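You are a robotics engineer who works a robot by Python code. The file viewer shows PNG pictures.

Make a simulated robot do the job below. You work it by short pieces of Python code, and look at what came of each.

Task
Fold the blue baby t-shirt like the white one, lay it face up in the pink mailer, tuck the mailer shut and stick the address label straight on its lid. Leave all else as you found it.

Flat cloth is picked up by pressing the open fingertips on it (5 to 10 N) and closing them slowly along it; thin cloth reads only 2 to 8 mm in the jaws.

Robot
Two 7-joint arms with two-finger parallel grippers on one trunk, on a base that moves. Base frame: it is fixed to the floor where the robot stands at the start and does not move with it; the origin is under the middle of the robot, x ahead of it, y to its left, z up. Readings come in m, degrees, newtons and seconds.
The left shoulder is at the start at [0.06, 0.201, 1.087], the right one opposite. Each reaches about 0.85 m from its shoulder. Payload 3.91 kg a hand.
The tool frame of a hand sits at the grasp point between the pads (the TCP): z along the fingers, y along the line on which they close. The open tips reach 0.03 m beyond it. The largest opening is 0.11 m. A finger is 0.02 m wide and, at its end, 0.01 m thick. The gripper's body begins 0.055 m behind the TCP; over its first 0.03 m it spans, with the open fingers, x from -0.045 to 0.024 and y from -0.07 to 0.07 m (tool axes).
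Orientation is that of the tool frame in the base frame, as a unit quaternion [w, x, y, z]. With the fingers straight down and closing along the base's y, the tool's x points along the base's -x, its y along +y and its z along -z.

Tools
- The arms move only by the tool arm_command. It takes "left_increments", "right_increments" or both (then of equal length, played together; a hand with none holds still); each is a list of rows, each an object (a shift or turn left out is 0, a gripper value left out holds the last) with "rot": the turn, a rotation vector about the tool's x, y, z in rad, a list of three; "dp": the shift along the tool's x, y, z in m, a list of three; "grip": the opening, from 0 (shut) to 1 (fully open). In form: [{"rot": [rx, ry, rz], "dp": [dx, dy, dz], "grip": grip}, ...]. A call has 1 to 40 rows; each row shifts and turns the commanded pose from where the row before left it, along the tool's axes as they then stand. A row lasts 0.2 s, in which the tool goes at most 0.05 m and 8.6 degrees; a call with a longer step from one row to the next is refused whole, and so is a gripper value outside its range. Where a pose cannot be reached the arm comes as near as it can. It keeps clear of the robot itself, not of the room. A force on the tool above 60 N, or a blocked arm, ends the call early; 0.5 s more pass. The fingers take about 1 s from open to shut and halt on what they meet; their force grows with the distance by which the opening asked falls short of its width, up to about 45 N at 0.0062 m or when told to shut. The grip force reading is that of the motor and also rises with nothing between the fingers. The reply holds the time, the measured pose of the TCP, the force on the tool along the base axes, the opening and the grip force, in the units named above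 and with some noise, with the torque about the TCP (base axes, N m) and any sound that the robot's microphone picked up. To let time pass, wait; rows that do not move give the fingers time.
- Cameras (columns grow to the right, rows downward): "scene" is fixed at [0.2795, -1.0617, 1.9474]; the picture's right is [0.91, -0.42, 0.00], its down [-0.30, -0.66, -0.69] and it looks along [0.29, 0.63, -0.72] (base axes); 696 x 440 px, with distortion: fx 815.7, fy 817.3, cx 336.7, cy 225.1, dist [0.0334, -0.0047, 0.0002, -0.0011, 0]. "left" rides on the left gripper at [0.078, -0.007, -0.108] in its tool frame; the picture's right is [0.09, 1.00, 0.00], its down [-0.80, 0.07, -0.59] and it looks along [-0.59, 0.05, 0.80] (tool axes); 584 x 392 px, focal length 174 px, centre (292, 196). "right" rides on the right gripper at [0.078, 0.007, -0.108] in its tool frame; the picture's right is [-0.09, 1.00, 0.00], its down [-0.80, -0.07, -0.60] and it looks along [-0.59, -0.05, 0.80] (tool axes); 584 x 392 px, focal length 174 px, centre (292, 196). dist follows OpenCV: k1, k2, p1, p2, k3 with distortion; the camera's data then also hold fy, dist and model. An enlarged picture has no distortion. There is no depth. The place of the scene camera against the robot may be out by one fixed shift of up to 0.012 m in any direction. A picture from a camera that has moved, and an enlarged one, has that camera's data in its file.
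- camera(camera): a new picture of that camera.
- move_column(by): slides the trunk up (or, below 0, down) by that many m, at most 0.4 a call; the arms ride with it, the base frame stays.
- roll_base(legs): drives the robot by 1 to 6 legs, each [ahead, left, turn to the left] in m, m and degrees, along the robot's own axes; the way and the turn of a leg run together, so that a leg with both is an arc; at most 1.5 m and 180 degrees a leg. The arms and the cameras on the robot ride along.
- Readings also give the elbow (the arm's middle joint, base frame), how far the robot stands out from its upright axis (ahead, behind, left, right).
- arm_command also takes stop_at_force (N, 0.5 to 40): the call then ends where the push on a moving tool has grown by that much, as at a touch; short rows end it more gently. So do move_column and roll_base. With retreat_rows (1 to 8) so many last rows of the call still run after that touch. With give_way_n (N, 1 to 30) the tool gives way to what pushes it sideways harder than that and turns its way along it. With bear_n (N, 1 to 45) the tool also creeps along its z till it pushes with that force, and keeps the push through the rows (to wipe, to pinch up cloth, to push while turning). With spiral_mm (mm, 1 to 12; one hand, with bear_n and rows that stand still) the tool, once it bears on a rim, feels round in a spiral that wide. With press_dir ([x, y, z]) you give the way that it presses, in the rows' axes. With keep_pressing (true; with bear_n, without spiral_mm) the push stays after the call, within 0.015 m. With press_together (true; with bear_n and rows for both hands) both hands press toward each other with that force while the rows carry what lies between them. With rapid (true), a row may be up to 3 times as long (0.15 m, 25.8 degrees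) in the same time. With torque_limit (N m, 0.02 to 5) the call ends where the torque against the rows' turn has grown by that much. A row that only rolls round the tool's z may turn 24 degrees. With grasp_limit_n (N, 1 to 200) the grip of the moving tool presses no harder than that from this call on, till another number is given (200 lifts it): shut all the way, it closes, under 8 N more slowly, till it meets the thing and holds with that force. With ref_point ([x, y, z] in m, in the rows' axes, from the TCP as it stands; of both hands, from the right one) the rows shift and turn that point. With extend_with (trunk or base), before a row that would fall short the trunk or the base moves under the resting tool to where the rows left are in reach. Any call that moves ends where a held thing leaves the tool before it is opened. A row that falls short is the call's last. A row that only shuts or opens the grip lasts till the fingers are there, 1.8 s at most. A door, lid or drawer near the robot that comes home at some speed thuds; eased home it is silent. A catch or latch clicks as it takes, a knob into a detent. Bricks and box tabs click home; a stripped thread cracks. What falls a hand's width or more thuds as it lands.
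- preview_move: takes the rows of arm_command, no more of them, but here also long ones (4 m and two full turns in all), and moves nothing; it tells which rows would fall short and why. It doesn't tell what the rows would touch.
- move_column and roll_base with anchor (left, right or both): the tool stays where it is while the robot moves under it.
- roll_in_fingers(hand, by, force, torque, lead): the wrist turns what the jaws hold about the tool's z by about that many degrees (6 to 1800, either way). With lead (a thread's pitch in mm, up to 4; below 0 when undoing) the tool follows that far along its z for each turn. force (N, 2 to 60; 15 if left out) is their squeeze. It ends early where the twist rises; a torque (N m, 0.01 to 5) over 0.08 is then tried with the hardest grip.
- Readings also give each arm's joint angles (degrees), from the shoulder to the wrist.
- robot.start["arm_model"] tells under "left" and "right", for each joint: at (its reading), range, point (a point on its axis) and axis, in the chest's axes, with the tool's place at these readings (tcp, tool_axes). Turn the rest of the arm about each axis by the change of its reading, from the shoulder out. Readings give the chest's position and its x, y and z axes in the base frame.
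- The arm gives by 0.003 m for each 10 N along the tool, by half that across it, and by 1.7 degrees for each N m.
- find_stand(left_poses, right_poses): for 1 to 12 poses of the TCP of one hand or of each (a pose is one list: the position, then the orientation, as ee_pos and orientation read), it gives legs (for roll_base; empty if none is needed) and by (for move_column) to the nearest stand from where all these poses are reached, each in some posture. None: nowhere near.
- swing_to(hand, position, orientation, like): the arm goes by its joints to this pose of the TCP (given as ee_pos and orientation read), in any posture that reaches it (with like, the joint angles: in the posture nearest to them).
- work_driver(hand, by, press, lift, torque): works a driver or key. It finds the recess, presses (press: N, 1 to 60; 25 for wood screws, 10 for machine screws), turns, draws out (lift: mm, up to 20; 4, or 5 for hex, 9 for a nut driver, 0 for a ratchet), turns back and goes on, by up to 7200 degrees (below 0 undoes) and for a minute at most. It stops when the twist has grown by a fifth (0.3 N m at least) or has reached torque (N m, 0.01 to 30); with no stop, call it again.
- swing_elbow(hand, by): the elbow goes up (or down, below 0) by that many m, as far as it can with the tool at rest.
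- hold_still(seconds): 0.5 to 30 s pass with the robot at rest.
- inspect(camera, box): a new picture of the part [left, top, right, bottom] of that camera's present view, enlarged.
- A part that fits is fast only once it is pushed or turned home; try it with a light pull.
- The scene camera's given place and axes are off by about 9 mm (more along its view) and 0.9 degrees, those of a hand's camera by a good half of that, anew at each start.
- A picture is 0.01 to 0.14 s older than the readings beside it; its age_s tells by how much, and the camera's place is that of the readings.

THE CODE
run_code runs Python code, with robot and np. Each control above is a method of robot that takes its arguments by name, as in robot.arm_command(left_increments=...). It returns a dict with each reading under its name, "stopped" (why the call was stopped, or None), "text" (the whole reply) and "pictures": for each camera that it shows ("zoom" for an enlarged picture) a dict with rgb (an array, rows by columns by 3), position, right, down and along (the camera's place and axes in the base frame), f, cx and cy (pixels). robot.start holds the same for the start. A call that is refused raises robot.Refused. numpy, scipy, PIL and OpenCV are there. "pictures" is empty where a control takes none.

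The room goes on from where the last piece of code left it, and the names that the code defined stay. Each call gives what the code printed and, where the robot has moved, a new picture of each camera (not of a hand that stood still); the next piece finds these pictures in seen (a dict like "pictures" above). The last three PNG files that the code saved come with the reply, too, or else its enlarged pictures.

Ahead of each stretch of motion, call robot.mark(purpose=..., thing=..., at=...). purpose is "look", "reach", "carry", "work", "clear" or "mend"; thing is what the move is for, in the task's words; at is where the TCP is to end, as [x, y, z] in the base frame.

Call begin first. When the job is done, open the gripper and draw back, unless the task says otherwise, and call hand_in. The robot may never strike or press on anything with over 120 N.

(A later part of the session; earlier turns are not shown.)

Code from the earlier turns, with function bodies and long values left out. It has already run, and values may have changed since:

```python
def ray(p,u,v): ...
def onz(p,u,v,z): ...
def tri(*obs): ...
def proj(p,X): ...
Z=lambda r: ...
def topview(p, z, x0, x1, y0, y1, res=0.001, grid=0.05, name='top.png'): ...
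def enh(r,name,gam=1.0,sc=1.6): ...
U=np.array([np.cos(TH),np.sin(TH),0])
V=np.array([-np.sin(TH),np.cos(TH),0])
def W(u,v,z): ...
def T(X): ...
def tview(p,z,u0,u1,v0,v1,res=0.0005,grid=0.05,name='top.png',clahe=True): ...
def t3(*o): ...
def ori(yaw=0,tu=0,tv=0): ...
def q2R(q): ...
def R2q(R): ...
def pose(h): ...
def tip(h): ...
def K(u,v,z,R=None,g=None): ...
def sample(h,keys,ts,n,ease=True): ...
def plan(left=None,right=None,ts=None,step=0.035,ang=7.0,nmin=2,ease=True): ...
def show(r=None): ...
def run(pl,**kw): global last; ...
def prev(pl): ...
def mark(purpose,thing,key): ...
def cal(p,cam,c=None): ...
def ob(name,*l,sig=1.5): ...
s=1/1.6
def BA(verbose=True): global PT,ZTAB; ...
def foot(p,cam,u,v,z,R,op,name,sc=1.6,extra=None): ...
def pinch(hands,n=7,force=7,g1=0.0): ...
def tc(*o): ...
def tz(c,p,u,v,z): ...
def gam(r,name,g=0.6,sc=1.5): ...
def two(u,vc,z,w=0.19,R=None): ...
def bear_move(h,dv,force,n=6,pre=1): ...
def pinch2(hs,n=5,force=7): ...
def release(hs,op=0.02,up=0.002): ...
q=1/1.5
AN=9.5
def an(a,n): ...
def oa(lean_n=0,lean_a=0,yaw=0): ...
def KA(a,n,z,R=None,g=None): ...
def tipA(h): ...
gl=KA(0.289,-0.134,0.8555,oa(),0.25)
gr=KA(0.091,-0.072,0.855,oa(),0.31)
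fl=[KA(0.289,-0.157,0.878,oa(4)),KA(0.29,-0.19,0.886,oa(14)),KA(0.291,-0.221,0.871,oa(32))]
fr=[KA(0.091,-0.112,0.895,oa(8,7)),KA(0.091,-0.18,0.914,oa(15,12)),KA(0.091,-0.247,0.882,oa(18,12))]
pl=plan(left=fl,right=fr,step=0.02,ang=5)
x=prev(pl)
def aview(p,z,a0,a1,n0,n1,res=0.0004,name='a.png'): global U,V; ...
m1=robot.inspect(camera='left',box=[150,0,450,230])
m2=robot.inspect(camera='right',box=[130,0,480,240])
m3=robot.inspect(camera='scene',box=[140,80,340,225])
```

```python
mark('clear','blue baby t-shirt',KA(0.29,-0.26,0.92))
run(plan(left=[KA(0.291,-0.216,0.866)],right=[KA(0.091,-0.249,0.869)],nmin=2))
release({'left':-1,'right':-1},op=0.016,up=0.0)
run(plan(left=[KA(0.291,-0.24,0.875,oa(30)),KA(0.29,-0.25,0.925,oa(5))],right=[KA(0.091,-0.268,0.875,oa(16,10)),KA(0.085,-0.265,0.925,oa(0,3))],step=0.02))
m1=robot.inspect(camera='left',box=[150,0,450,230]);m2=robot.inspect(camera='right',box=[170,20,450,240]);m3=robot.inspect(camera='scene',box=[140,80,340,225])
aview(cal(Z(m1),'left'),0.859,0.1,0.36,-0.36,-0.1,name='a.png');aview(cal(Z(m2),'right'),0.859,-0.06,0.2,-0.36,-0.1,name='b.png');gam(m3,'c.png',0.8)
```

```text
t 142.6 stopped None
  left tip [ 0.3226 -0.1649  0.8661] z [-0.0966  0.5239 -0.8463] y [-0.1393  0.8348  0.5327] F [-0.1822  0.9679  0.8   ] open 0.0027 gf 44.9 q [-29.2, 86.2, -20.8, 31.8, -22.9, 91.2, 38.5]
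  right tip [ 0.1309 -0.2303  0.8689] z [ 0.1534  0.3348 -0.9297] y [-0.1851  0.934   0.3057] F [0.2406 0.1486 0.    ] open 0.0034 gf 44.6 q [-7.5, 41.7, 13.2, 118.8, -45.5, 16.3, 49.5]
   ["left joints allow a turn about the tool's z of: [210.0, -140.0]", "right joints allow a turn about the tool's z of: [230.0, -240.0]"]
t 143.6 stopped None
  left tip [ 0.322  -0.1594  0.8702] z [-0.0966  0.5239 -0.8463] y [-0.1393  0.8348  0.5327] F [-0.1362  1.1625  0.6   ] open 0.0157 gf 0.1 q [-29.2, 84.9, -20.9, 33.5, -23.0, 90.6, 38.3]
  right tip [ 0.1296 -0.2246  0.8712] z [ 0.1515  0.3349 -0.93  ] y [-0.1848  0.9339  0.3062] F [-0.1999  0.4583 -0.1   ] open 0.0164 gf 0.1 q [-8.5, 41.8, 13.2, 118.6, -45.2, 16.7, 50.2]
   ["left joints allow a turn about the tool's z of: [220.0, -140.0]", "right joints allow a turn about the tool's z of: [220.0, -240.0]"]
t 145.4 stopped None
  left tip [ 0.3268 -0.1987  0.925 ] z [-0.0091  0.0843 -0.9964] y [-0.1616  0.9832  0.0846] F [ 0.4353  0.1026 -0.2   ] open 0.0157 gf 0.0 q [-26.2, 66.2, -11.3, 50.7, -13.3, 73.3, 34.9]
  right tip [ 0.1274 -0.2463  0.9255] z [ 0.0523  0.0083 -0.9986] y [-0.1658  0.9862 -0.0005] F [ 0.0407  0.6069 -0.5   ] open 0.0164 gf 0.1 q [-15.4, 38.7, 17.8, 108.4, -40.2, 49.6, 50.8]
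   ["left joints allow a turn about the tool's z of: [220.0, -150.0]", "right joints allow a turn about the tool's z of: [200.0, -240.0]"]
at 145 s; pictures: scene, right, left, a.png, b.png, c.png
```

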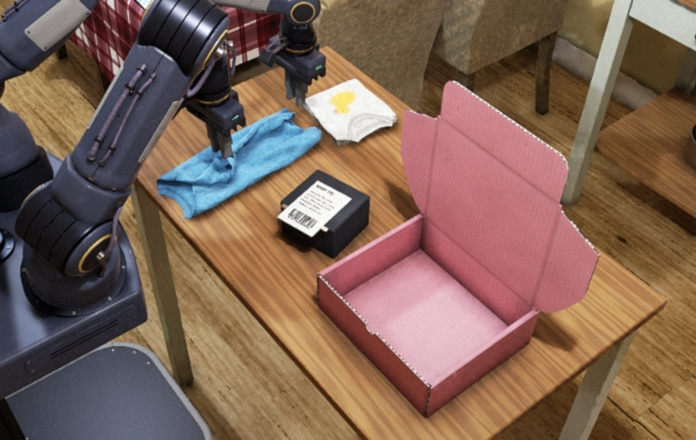

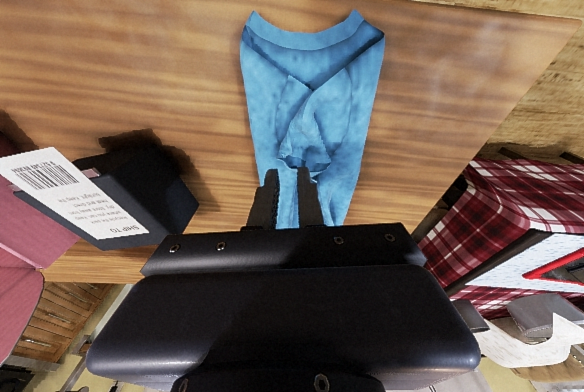

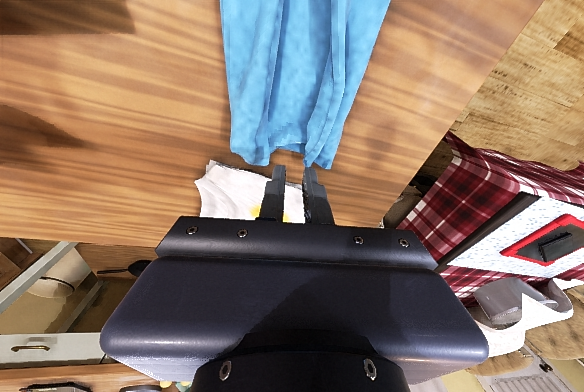

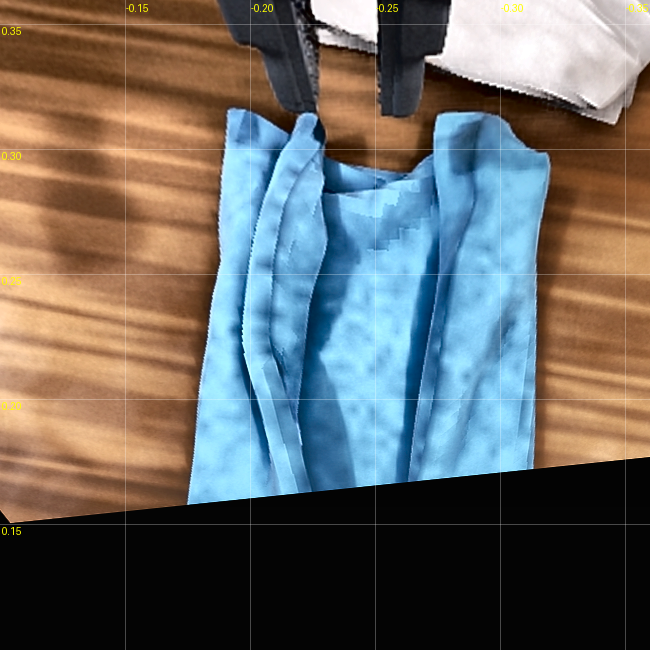

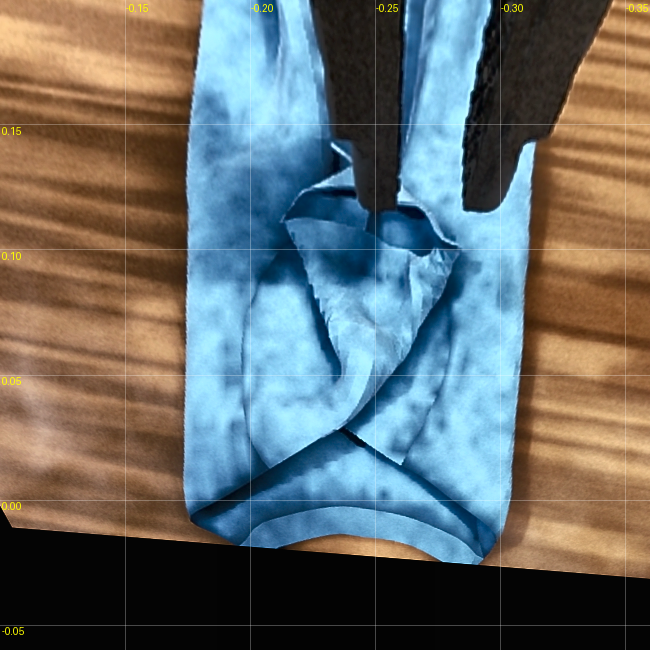

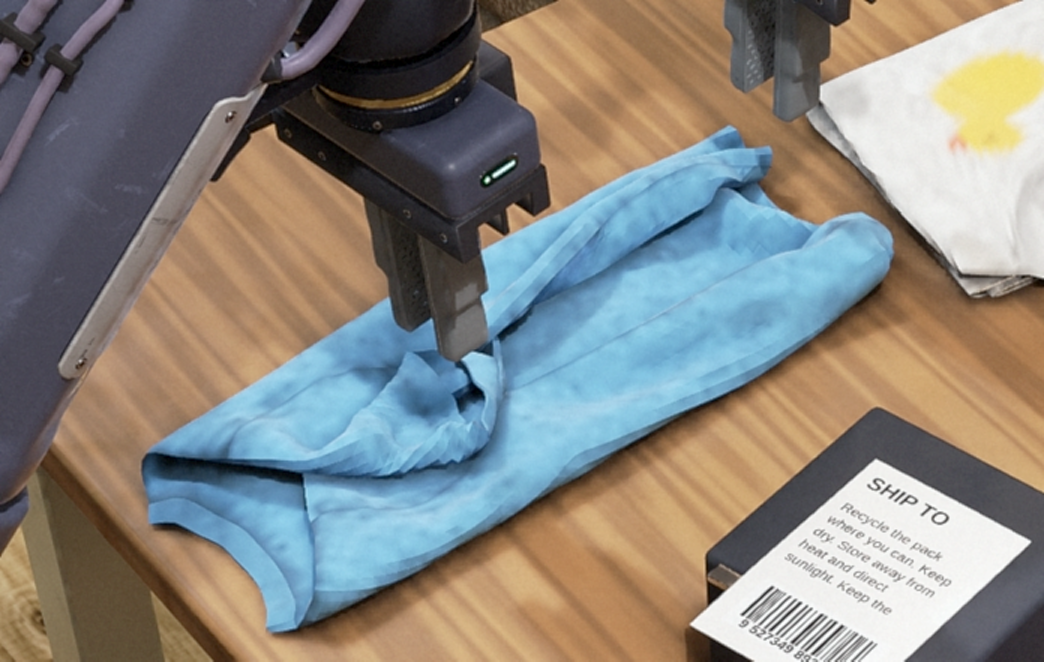

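```python
def A_(t):
    c,s_=np.cos(np.radians(AN)),np.sin(np.radians(AN));return np.array([t[0]*c+t[1]*s_,-t[0]*s_+t[1]*c,t[2]])
n3=robot.inspect(camera='right',box=[200,0,430,185]);enh(n3,'a.png')
n2=robot.inspect(camera='scene',box=[150,130,270,225]);gam(n2,'b.png',0.9,1.6)
for a,b in [((331,161),(408,351)),((279,155),(492,400)),((384,35),(147,455)),((244,27),(300,610))]:
    t,e=tc(('right',seen['right'],*a),('scene',Z(m3),b[0]*q,b[1]*q));print(A_(t),e)
for a,b in [((330,168),(732,127)),((308,168),(770,150)),((232,150),(890,240)),((268,165),(830,218))]:
    t,e=tc(('left',seen['left'],*a),('scene',Z(m3),b[0]*q,b[1]*q));print(A_(t),e)
```

```text
[ 0.1038 -0.2168  0.8731] [0.0009, 0.0009]
[ 0.0916 -0.2787  0.8859] [0.0073, 0.0073]
[-0.0072 -0.1777  0.8631] [0.0, 0.0]
[-0.0214 -0.2939  0.8624] [0.0, 0.0]
[ 0.3188 -0.1919  0.8574] [0.003, 0.003]
[ 0.3155 -0.2229  0.8634] [0.0013, 0.0013]
[ 0.2944 -0.3162  0.8742] [0.0044, 0.0044]
[ 0.3098 -0.2733  0.8594] [0.0042, 0.0042]
at 145 s; pictures: a.png, b.png
```

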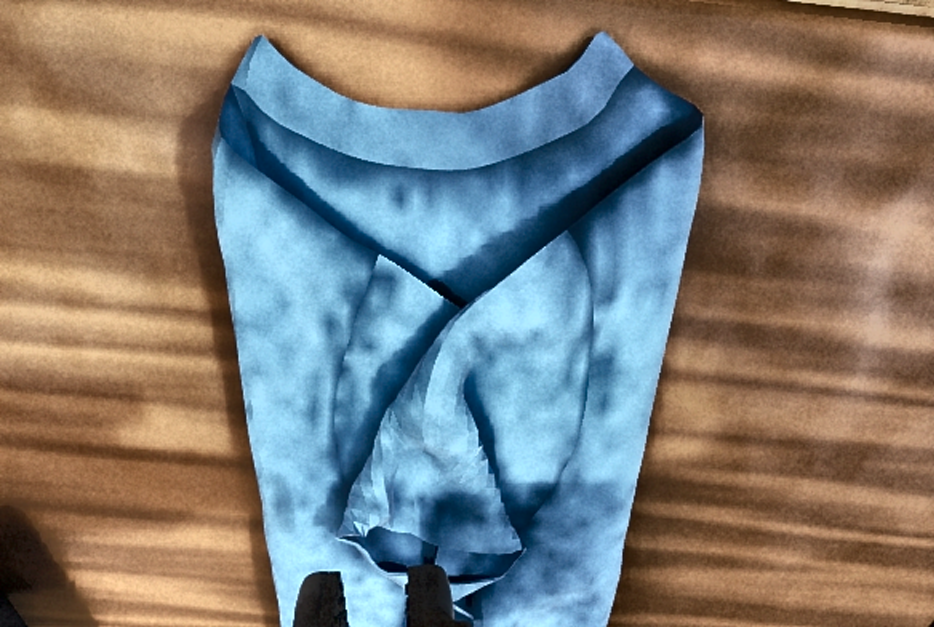

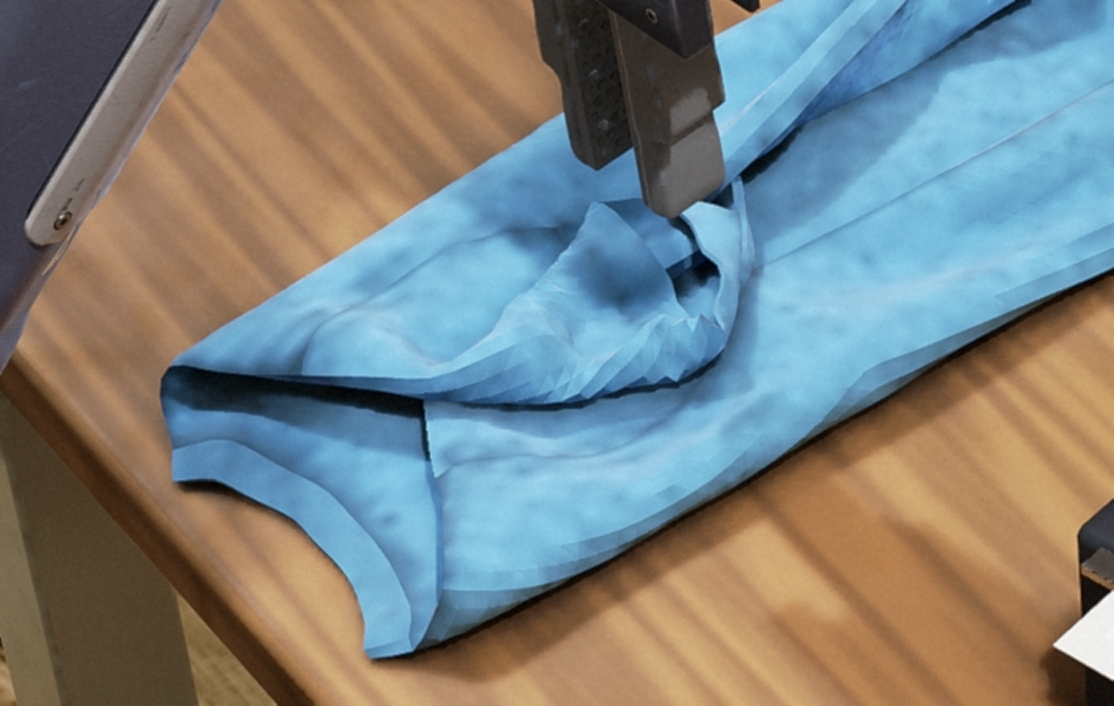

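```python
kl=KA(0.285,-0.251,0.861,oa(),0.53);kr=KA(0.098,-0.25,0.863,oa(),0.22)
mark('work','blue baby t-shirt',kl)
run(plan(left=[KA(0.285,-0.251,0.895,oa(),0.53),kl],right=[KA(0.097,-0.251,0.897,oa(),0.22),kr],step=0.016))
run({'left_increments':[{}]*2,'right_increments':[{}]*2},bear_n=8)
RL=oa(-10,0,-90);RR=oa(10,0,90)
kl=KA(0.012,-0.188,0.92,RL,0.3);kr=KA(0.005,-0.293,0.92,RR,0.3)
pl=plan(left=[KA(0.285,-0.25,0.905,oa(),0.53),KA(0.19,-0.14,0.94,oa(-7,0,-45),0.4),kl],right=[KA(0.098,-0.252,0.905,oa(),0.22),KA(0.03,-0.31,0.94,oa(7,0,50),0.3),kr],step=0.03,ang=8)
x=prev(pl)
```

```text
t 147.0 stopped None
  left tip [ 0.3223 -0.2     0.8614] z [-0.0059  0.0022 -1.    ] y [-0.1596  0.9872  0.0031] F [ 0.4406 -0.3097  0.5   ] open 0.058 gf 0.1 q [-22.5, 68.6, -9.6, 56.8, -11.5, 62.1, 33.7]
  right tip [ 0.138  -0.2304  0.8627] z [-0.004   0.0001 -1.    ] y [-0.1677  0.9858  0.0008] F [0.046  0.1946 0.4   ] open 0.0244 gf 0.0 q [-16.0, 50.0, 14.4, 103.4, -42.2, 45.7, 51.4]
   ["left joints allow a turn about the tool's z of: [220.0, -160.0]", "right joints allow a turn about the tool's z of: [200.0, -240.0]"]
t 147.8 stopped None
  left tip [ 0.3224 -0.2     0.857 ] z [-0.0019  0.0041 -1.    ] y [-0.1596  0.9872  0.0043] F [ 0.4636 -0.2123  3.6   ] open 0.058 gf 0.1 q [-22.4, 69.1, -9.6, 56.8, -11.6, 61.5, 33.7]
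  right tip [ 0.1378 -0.2306  0.8582] z [-0.0039  0.0021 -1.    ] y [-0.1677  0.9858  0.0028] F [-0.0177 -0.5096  4.    ] open 0.0244 gf 0.2 q [-16.0, 50.5, 14.0, 103.4, -42.6, 45.0, 51.7]
   ["left joints allow a turn about the tool's z of: [220.0, -160.0]", "right joints allow a turn about the tool's z of: [200.0, -240.0]"]
19 rows: every row is in reach
at 148 s; pictures: scene, right, left
```

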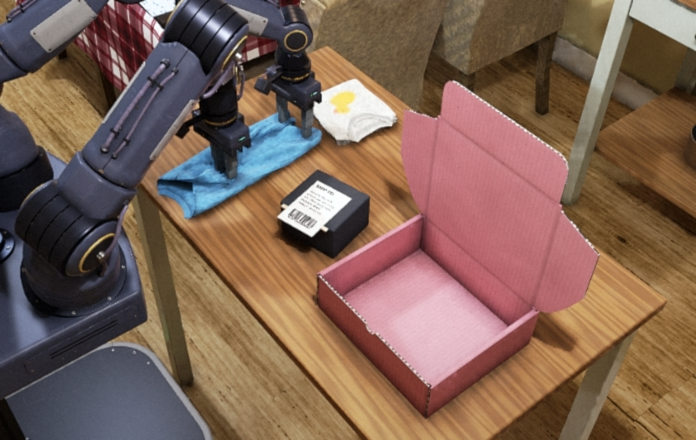

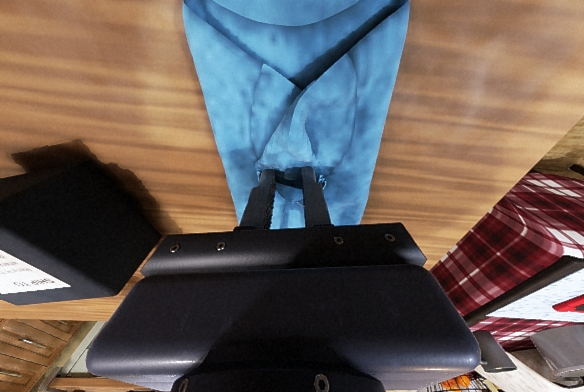

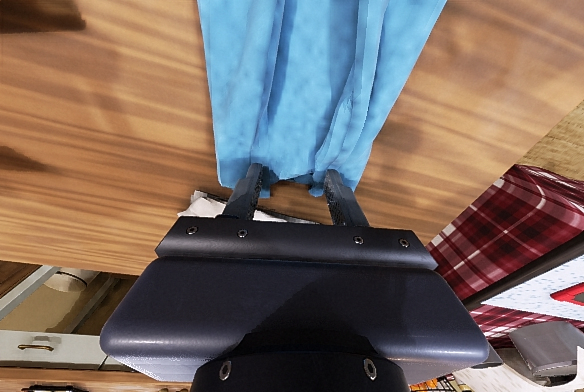

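```python
mark('reach','blue baby t-shirt',kl);run(pl)
m1=robot.inspect(camera='left',box=[170,60,520,280]);m2=robot.inspect(camera='right',box=[80,60,420,280]);m3=robot.inspect(camera='scene',box=[140,80,340,225])
foot(Z(m1),'left',*an(0.008,-0.188),0.856,RL,0.032,'a.png');foot(Z(m2),'right',*an(0.002,-0.292),0.856,RR,0.032,'b.png');gam(m3,'c.png',0.8)
```

```text
t 152.5 stopped None
  left tip [ 0.0429 -0.1845  0.9184] z [ 0.0268 -0.1714 -0.9848] y [ 0.9862  0.1656 -0.002 ] F [ 0.9785 -0.6423 -0.1   ] open 0.033 gf 0.1 q [-19.0, 28.6, 11.7, 126.7, -29.4, 32.3, -25.4]
  right tip [ 0.0532 -0.2883  0.9187] z [-0.0284  0.1673 -0.9855] y [-0.9862 -0.1658  0.0002] F [ 0.2406  0.1486 -0.1   ] open 0.0315 gf 0.0 q [13.0, 32.8, 41.2, 125.3, -44.8, 44.7, -37.9]
   ["left joints allow a turn about the tool's z of: [180.0, -280.0]", "right joints allow a turn about the tool's z of: [310.0, -150.0]"]
at 153 s; pictures: scene, right, left, a.png, b.png, c.png
```

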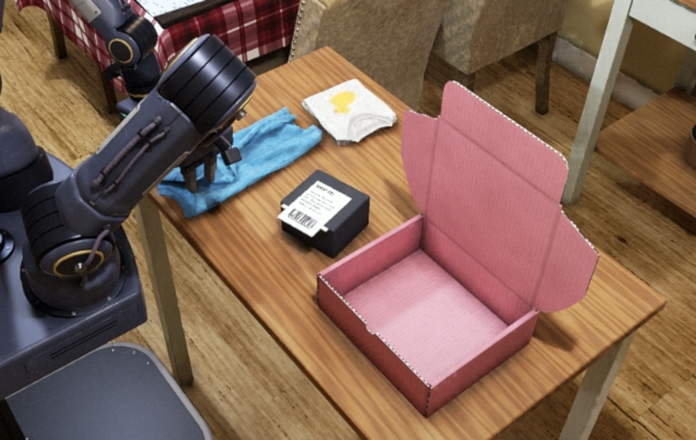

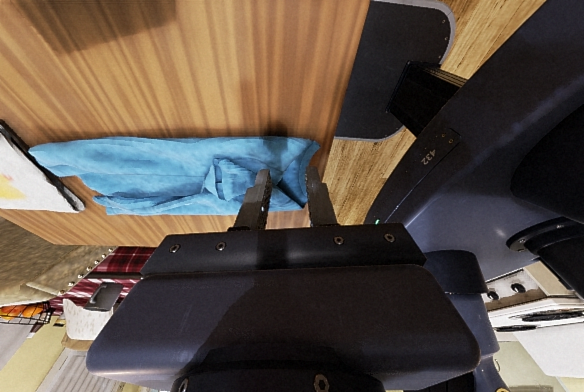

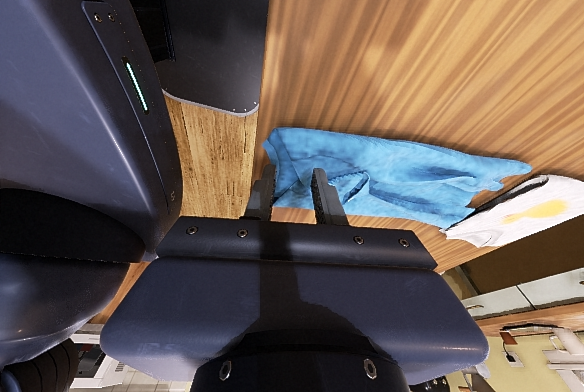

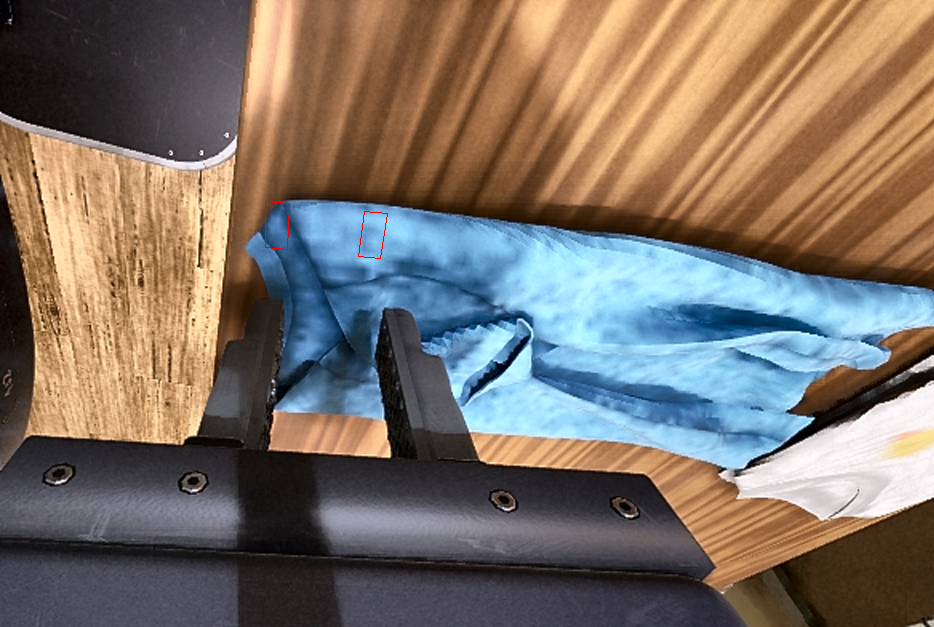

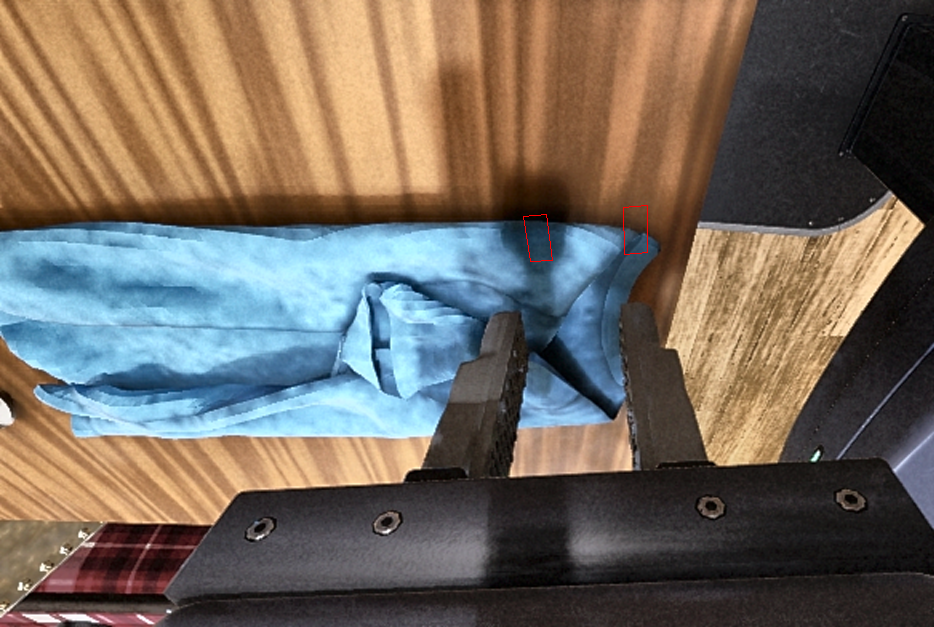

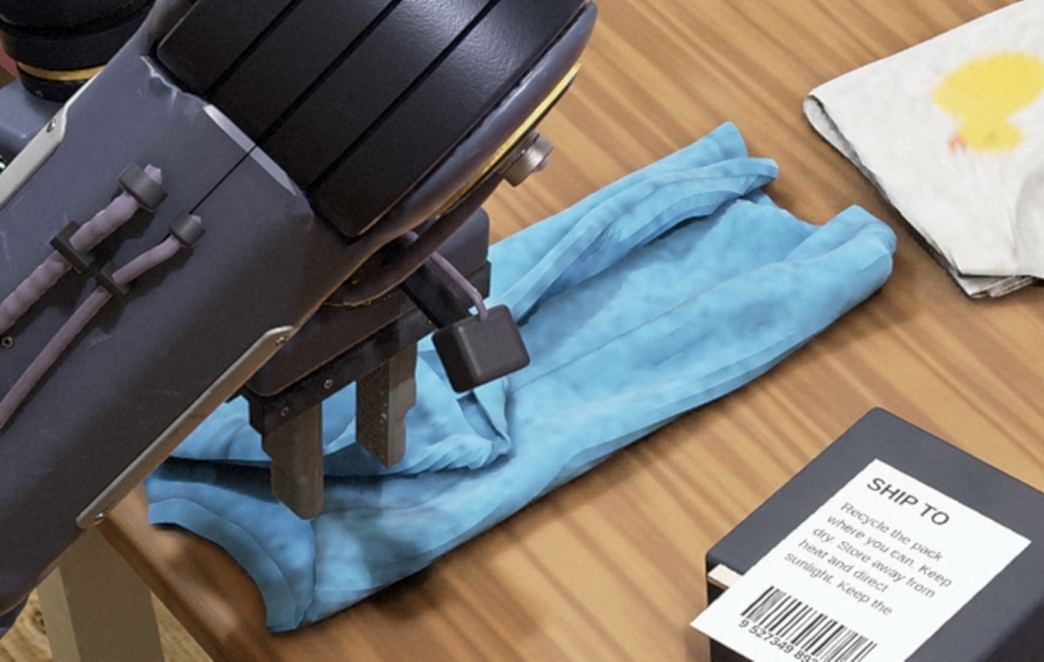

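```python
gl=KA(0.008,-0.189,0.858,RL,0.31);gr=KA(0.001,-0.289,0.858,RR,0.31)
ul=[KA(0.012,-0.189,0.90,RL),KA(0.0,-0.189,0.965,RL)];ur=[KA(0.006,-0.289,0.90,RR),KA(-0.004,-0.289,0.965,RR)]
RL2=oa(-10,-32,-90);RR2=oa(10,-32,90)
x=prev(plan(left=[gl]+ul+[KA(0.12,-0.189,0.95,oa(-10,-15,-90)),KA(0.19,-0.189,0.875,RL2)],right=[gr]+ur+[KA(0.12,-0.289,0.95,oa(10,-15,90)),KA(0.19,-0.289,0.875,RR2)]))
if 'every row' in x['text']:
    mark('reach','blue baby t-shirt',gl)
    run(plan(left=[gl],right=[gr],step=0.022))
    pinch2({'left':1,'right':-1})
    print(tipA('left'),tipA('right'))
```

```text
20 rows: every row is in reach
t 154.7 stopped None
  left tip [ 0.0395 -0.1861  0.8578] z [ 0.0268 -0.1714 -0.9848] y [ 0.9862  0.1656 -0.002 ] F [ 0.6635 -0.6706  0.    ] open 0.033 gf 0.1 q [-23.5, 39.2, 2.7, 128.5, -37.9, 19.0, -18.6]
  right tip [ 0.048  -0.2851  0.8586] z [-0.0281  0.1756 -0.9841] y [-0.9862 -0.1657 -0.0015] F [-0.1486  0.2406  0.1   ] open 0.0345 gf 0.2 q [9.3, 41.8, 32.0, 127.5, -59.1, 35.4, -27.7]
   ["left joints allow a turn about the tool's z of: [180.0, -290.0]", "right joints allow a turn about the tool's z of: [310.0, -150.0]"]
t 156.6 stopped None
  left tip [ 0.054  -0.1842  0.8553] z [ 0.0253 -0.1728 -0.9846] y [ 0.9862  0.1655 -0.0037] F [-1.1466 -1.373   7.9   ] open 0.0032 gf 4.7 q [-20.8, 40.3, 3.9, 126.0, -37.6, 20.6, -21.0]
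  right tip [ 0.0636 -0.2809  0.8547] z [-0.0211  0.174  -0.9845] y [-0.9862 -0.1651 -0.0081] F [-0.0283  0.315   7.4   ] open 0.0062 gf 6.2 q [8.9, 43.7, 31.5, 124.4, -59.0, 36.3, -29.0]
   ["left joints allow a turn about the tool's z of: [180.0, -290.0]", "right joints allow a turn about the tool's z of: [310.0, -150.0]"]
[ 0.0229 -0.1906  0.8553] [ 0.0163 -0.2876  0.8547]
at 157 s; pictures: scene, right, left
```

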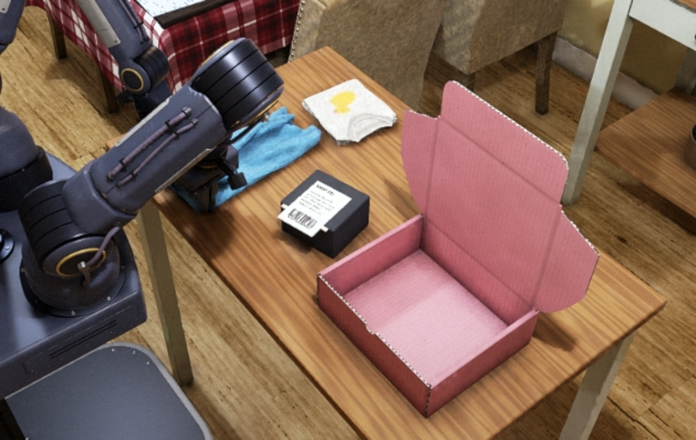

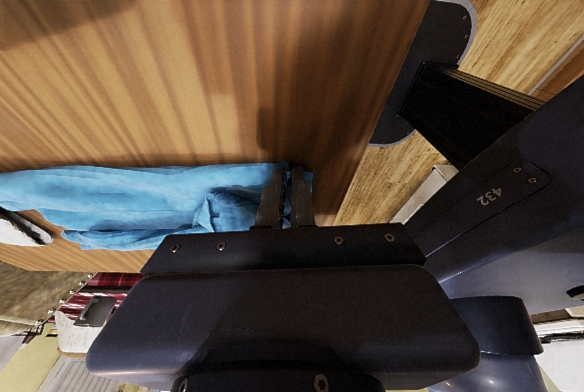

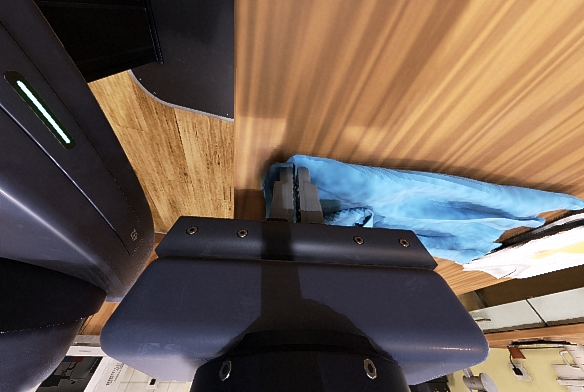

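```python
ul=[KA(0.024,-0.189,0.90,RL),KA(0.01,-0.186,0.965,RL)];ur=[KA(0.017,-0.288,0.90,RR),KA(0.006,-0.29,0.965,RR)]
mark('work','blue baby t-shirt',KA(0.2,-0.189,0.875));run(plan(left=ul,right=ur,step=0.022))
m1=robot.inspect(camera='left',box=[170,60,560,300]);m2=robot.inspect(camera='right',box=[40,60,420,280]);m3=robot.inspect(camera='scene',box=[140,80,340,225])
aview(cal(Z(m1),'left'),0.856,0.0,0.36,-0.36,-0.1,res=0.0005,name='a.png');aview(cal(Z(m2),'right'),0.856,0,0.36,-0.36,-0.1,res=0.0005,name='b.png');gam(m3,'c.png',0.8)
```

```text
t 158.6 stopped None
  left tip [ 0.0408 -0.1813  0.9631] z [ 0.0309 -0.1757 -0.984 ] y [0.9861 0.1659 0.0013] F [ 0.9378 -1.2492 -0.2   ] open 0.0023 gf 44.4 q [-16.7, 21.5, 16.8, 125.1, -24.0, 40.7, -29.1]
  right tip [ 0.0539 -0.2849  0.9632] z [-0.0389  0.1734 -0.9841] y [-0.9869 -0.1612  0.0106] F [-0.1079  0.8476 -0.4   ] open 0.0036 gf 44.5 q [15.4, 28.0, 47.6, 122.1, -36.5, 52.0, -42.6]
   ["left joints allow a turn about the tool's z of: [180.0, -280.0]", "right joints allow a turn about the tool's z of: [310.0, -160.0]"]
at 159 s; pictures: scene, right, left, a.png, b.png, c.png
```

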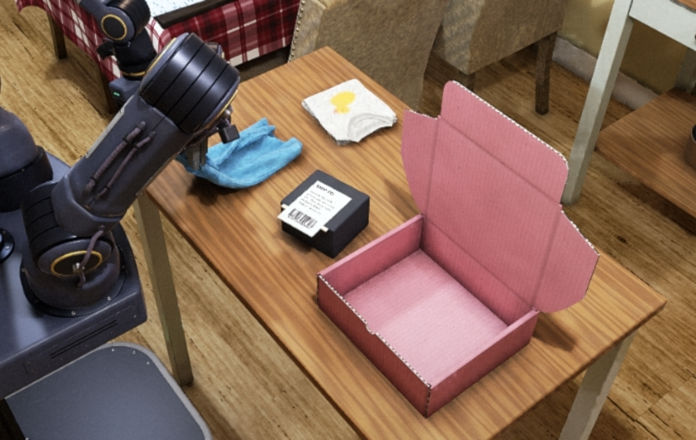

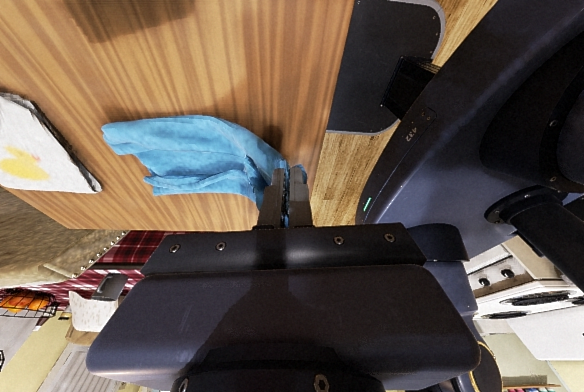

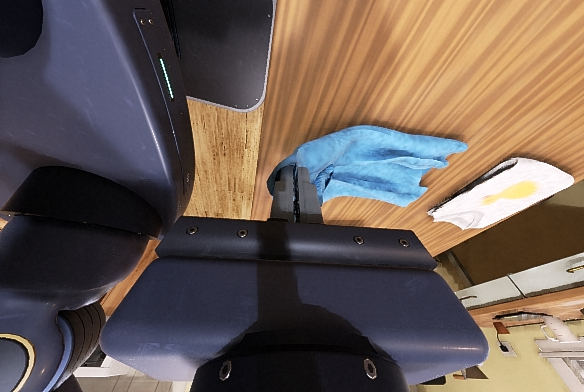

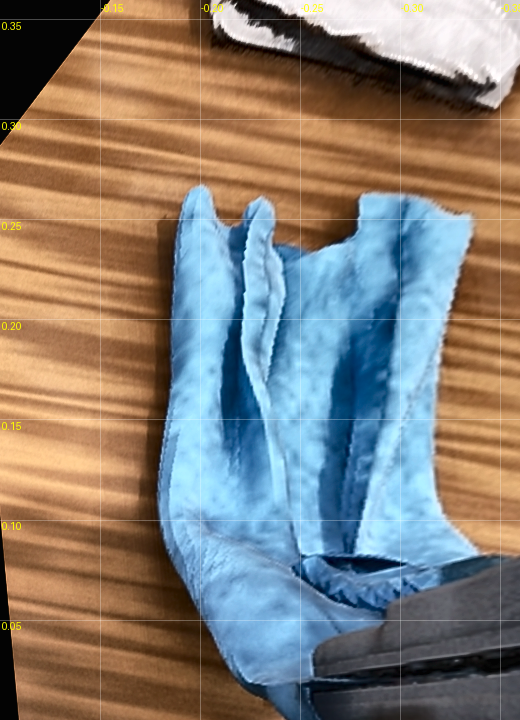

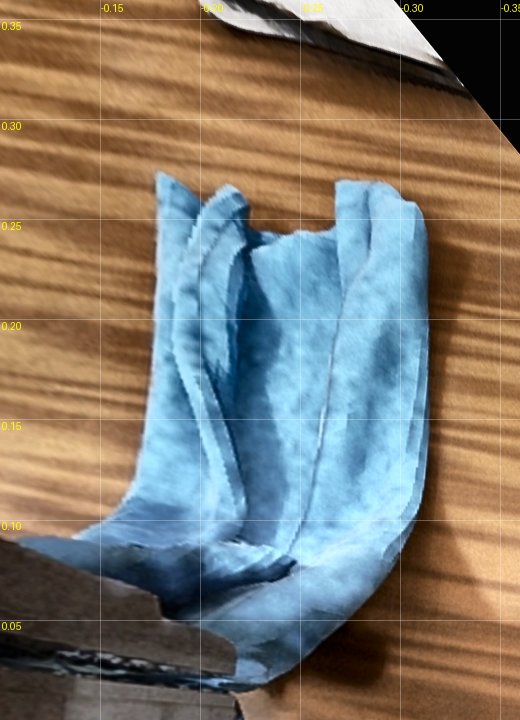

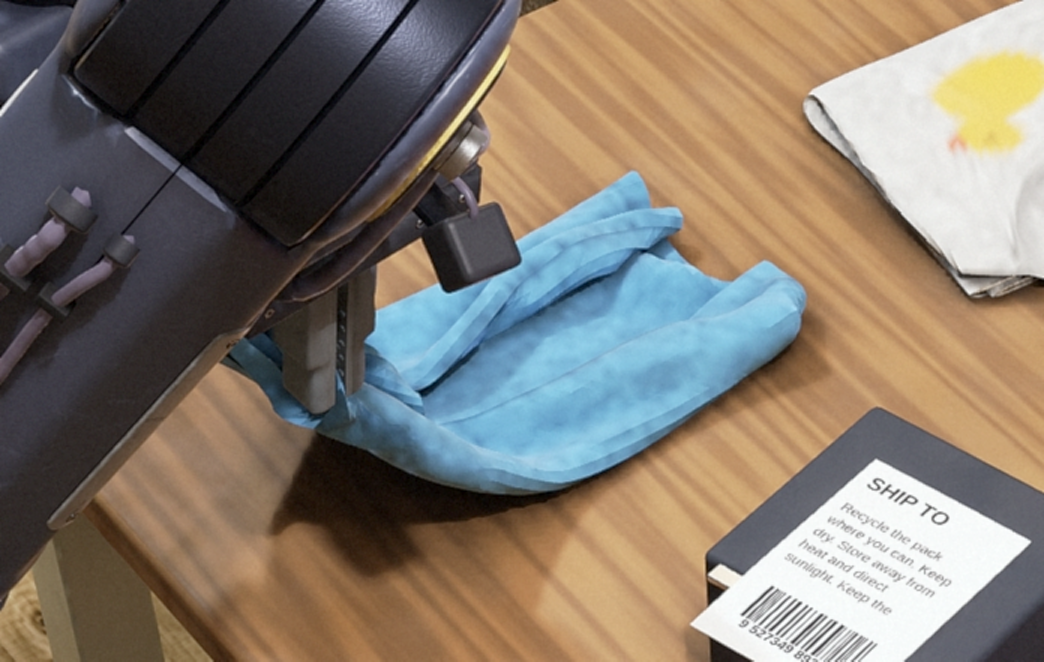

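```python
def pairA(a,nc,z,la,w=0.105): return KA(a+0.002,nc+w/2,z,oa(-10,la,-90)),KA(a-0.002,nc-w/2,z,oa(10,la,90))
ks=[pairA(0.08,-0.243,0.975,-6),pairA(0.15,-0.247,0.958,-16),pairA(0.205,-0.249,0.915,-26),pairA(0.226,-0.249,0.882,-33)]
pl=plan(left=[k[0] for k in ks],right=[k[1] for k in ks],step=0.028,ang=5);x=prev(pl)
if 'every row' in x['text']:
    mark('work','blue baby t-shirt',ks[-1][0]);run(pl);print(tipA('left'),tipA('right'))
    m1=robot.inspect(camera='left',box=[40,60,420,280]);m2=robot.inspect(camera='right',box=[170,60,560,300]);m3=robot.inspect(camera='scene',box=[170,85,330,205])
    enh(m1,'a.png');enh(m2,'b.png');gam(m3,'c.png',0.8)
```

```text
13 rows: every row is in reach
t 163.1 stopped None
  left tip [ 0.2578 -0.1549  0.8819] z [-0.5017 -0.2505 -0.828 ] y [ 0.8386  0.0941 -0.5366] F [ 0.1291 -2.4967  0.    ] open 0.0023 gf 44.8 q [-1.2, 72.2, 15.7, 45.9, -12.7, 93.4, -62.2]
  right tip [ 0.2712 -0.2598  0.8821] z [-0.5563  0.074  -0.8277] y [-0.823  -0.1865  0.5365] F [-0.3309  1.2085  0.1   ] open 0.0035 gf 45.4 q [-5.3, 85.2, 33.5, 24.7, -36.1, 110.7, -74.3]
   ["left joints allow a turn about the tool's z of: [120.0, -250.0]", "right joints allow a turn about the tool's z of: [250.0, -100.0]"]
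[ 0.2286 -0.1953  0.8819] [ 0.2246 -0.3011  0.8821]
at 163 s; pictures: scene, right, left, a.png, b.png, c.png
```

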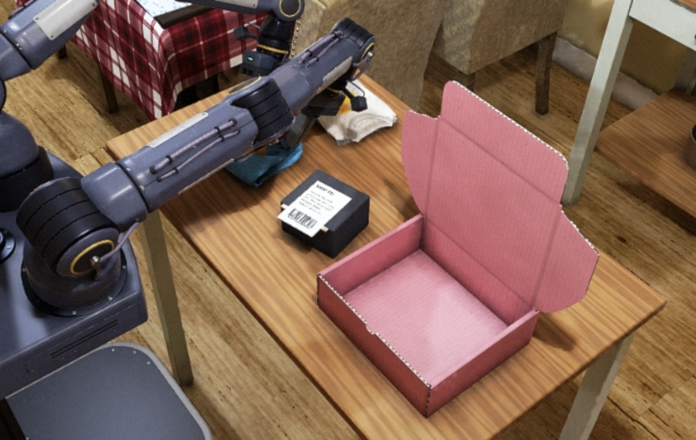

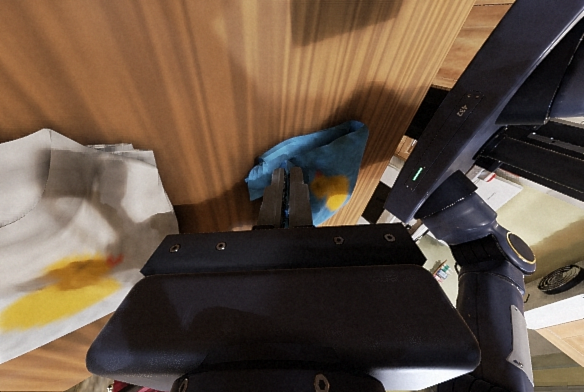

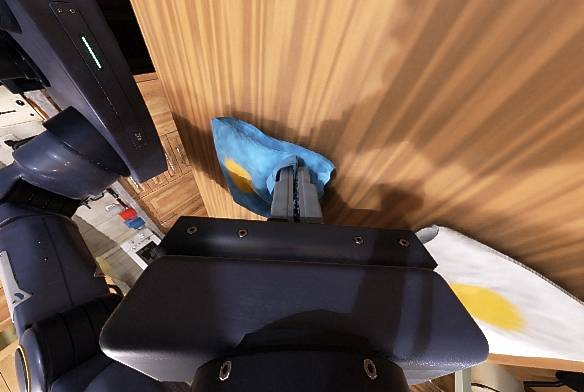

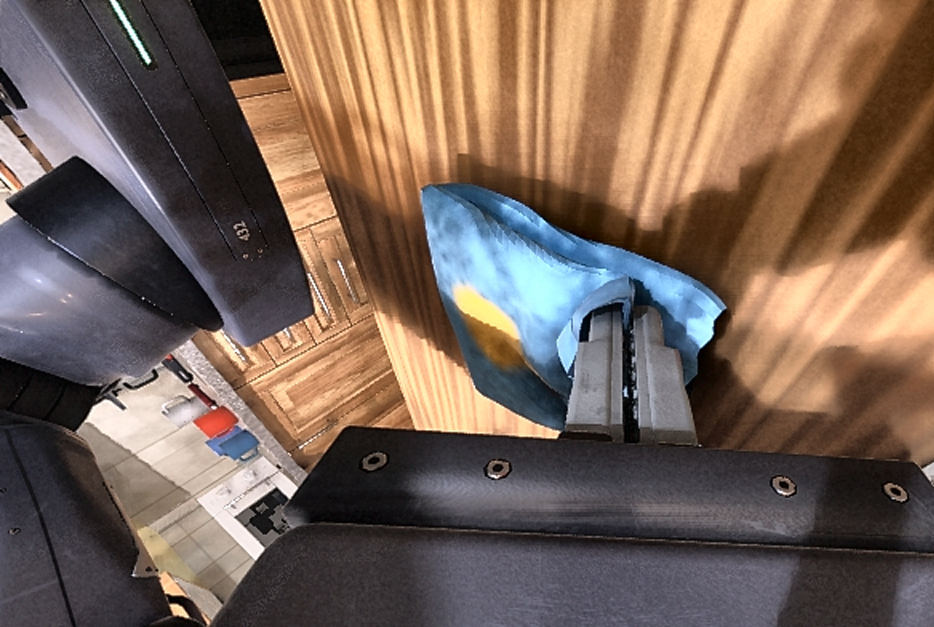

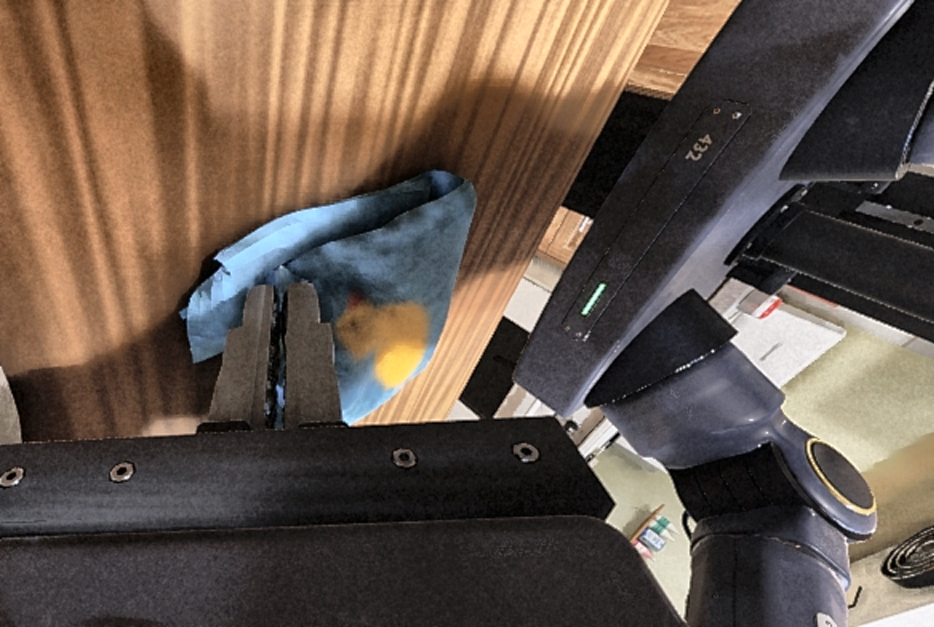

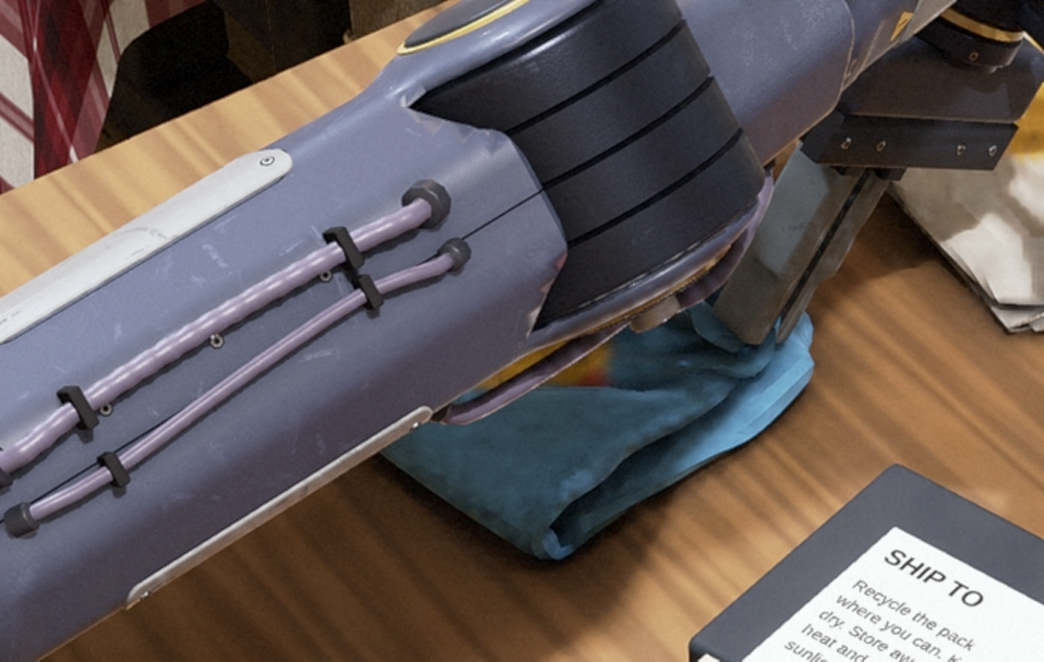

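```python
for a,b in [((423,188),(None)),((726,308),None)]:
    print('L',A_(tz('left',Z(m1),a[0]*s,a[1]*s,0.868 if a[0]<500 else 0.858)))
for a,z in [((470,182),0.868),((215,258),0.866),((183,315),0.862)]:
    print('R',A_(tz('right',Z(m2),a[0]*s,a[1]*s,z)))
n1=robot.inspect(camera='left',box=[205,110,345,230]);n2=robot.inspect(camera='right',box=[235,115,375,235]);gam(n1,'a.png',0.8);gam(n2,'b.png',0.55)
```

```text
L [ 0.1031 -0.1816  0.868 ]
L [ 0.2578 -0.1892  0.858 ]
R [ 0.1116 -0.3127  0.868 ]
R [ 0.2459 -0.321   0.866 ]
R [ 0.2617 -0.2992  0.862 ]
at 163 s; pictures: a.png, b.png
```

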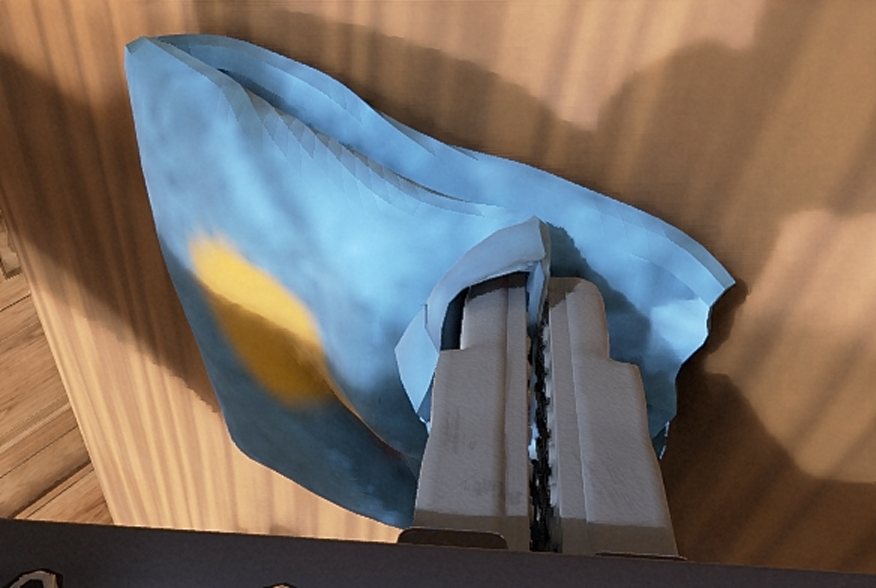

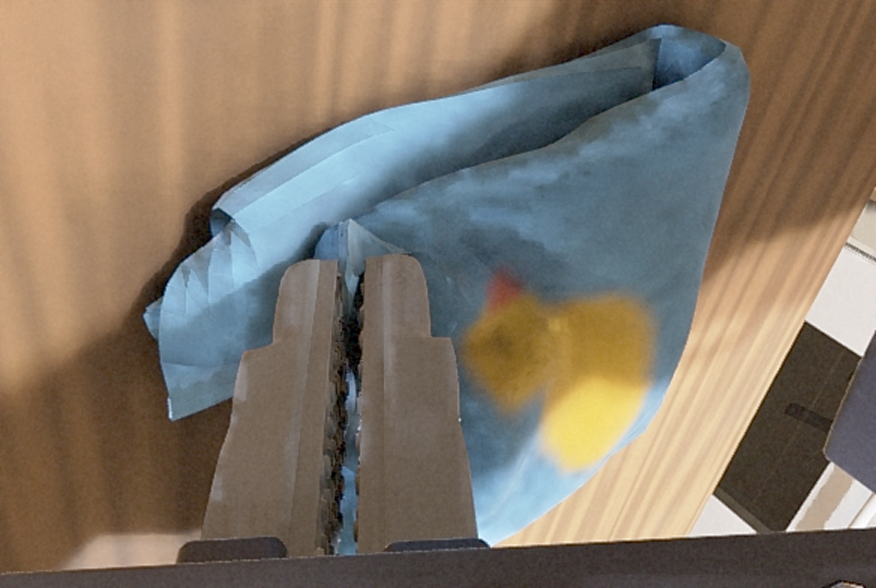

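```python
k=pairA(0.229,-0.249,0.873,-33,0.11)
mark('clear','blue baby t-shirt',k[0]);run(plan(left=[k[0]],right=[k[1]],nmin=2))
release({'left':1,'right':-1},op=0.015,up=0.0)
kl=KA(0.27,-0.225,0.935,oa(),0.6);kr=KA(0.10,-0.26,0.94,oa(),0.75)
pl=plan(left=[KA(0.252,-0.19,0.884,oa(-10,-30,-90)),KA(0.262,-0.16,0.93,oa(-8,-12,-70),0.2),KA(0.27,-0.18,0.945,oa(-4,0,-30),0.4),kl],
        right=[KA(0.248,-0.307,0.884,oa(10,-30,90)),KA(0.22,-0.32,0.94,oa(10,-12,70),0.2),KA(0.12,-0.30,0.955,oa(4,0,30),0.5),kr],step=0.03,ang=8)
x=prev(pl)
if 'every row' in x['text']:
    mark('reach','blue baby t-shirt',kl);run(pl)
    m1=robot.inspect(camera='left',box=[170,0,400,190]);m2=robot.inspect(camera='right',box=[190,90,410,240]);m3=robot.inspect(camera='scene',box=[190,100,330,205])
    aview(cal(Z(m1),'left'),0.868,0.07,0.31,-0.36,-0.14,res=0.0003,name='a.png');enh(m2,'b.png');gam(m3,'c.png',0.8)
```

```text
t 164.1 stopped None
  left tip [ 0.26   -0.1543  0.8731] z [-0.5126 -0.2542 -0.8202] y [ 0.831   0.0934 -0.5483] F [ 0.0194 -3.3955  0.    ] open 0.0023 gf 44.7 q [-1.0, 74.1, 15.6, 43.8, -12.7, 94.3, -62.7]
  right tip [ 0.274  -0.2623  0.8728] z [-0.5599  0.0708 -0.8255] y [-0.8209 -0.1829  0.541 ] F [-0.7537  2.0278  0.9   ] open 0.0035 gf 44.7 q [-5.6, 87.1, 32.9, 21.7, -36.5, 111.4, -75.5]
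   ["left joints allow a turn about the tool's z of: [120.0, -250.0]", "right joints allow a turn about the tool's z of: [250.0, -100.0]"]
t 165.8 stopped None
  left tip [ 0.2541 -0.155   0.8765] z [-0.5126 -0.2542 -0.8202] y [ 0.831   0.0934 -0.5483] F [ 0.0725 -1.8667  0.    ] open 0.0153 gf 0.0 q [-0.8, 72.6, 15.7, 46.4, -12.5, 93.2, -62.2]
  right tip [ 0.2691 -0.2639  0.876 ] z [-0.5625  0.066  -0.8241] y [-0.818  -0.1891  0.5432] F [-0.4866  0.115   0.3   ] open 0.0146 gf 0.3 q [-4.7, 85.3, 33.1, 25.7, -36.2, 110.2, -74.6]
   ["left joints allow a turn about the tool's z of: [120.0, -260.0]", "right joints allow a turn about the tool's z of: [250.0, -100.0]"]
17 rows: every row is in reach
t 169.7 stopped None
  left tip [ 0.3028 -0.1777  0.9355] z [-0.002   0.0001 -1.    ] y [-0.1658  0.9862  0.0004] F [ 0.5609 -0.2353 -0.2   ] open 0.0663 gf 0.0 q [-24.6, 57.5, -10.7, 63.9, -11.0, 65.8, 32.7]
  right tip [ 0.1407 -0.2397  0.9407] z [-0.0059  0.0022 -1.    ] y [-0.1577  0.9875  0.0031] F [ 0.1946 -0.046  -0.5   ] open 0.0825 gf 0.1 q [-37.2, 39.4, -11.2, 101.6, -13.6, 49.9, 28.7]
   ["left joints allow a turn about the tool's z of: [220.0, -160.0]", "right joints allow a turn about the tool's z of: [200.0, -230.0]"]
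at 170 s; pictures: scene, right, left, a.png, b.png, c.png
```

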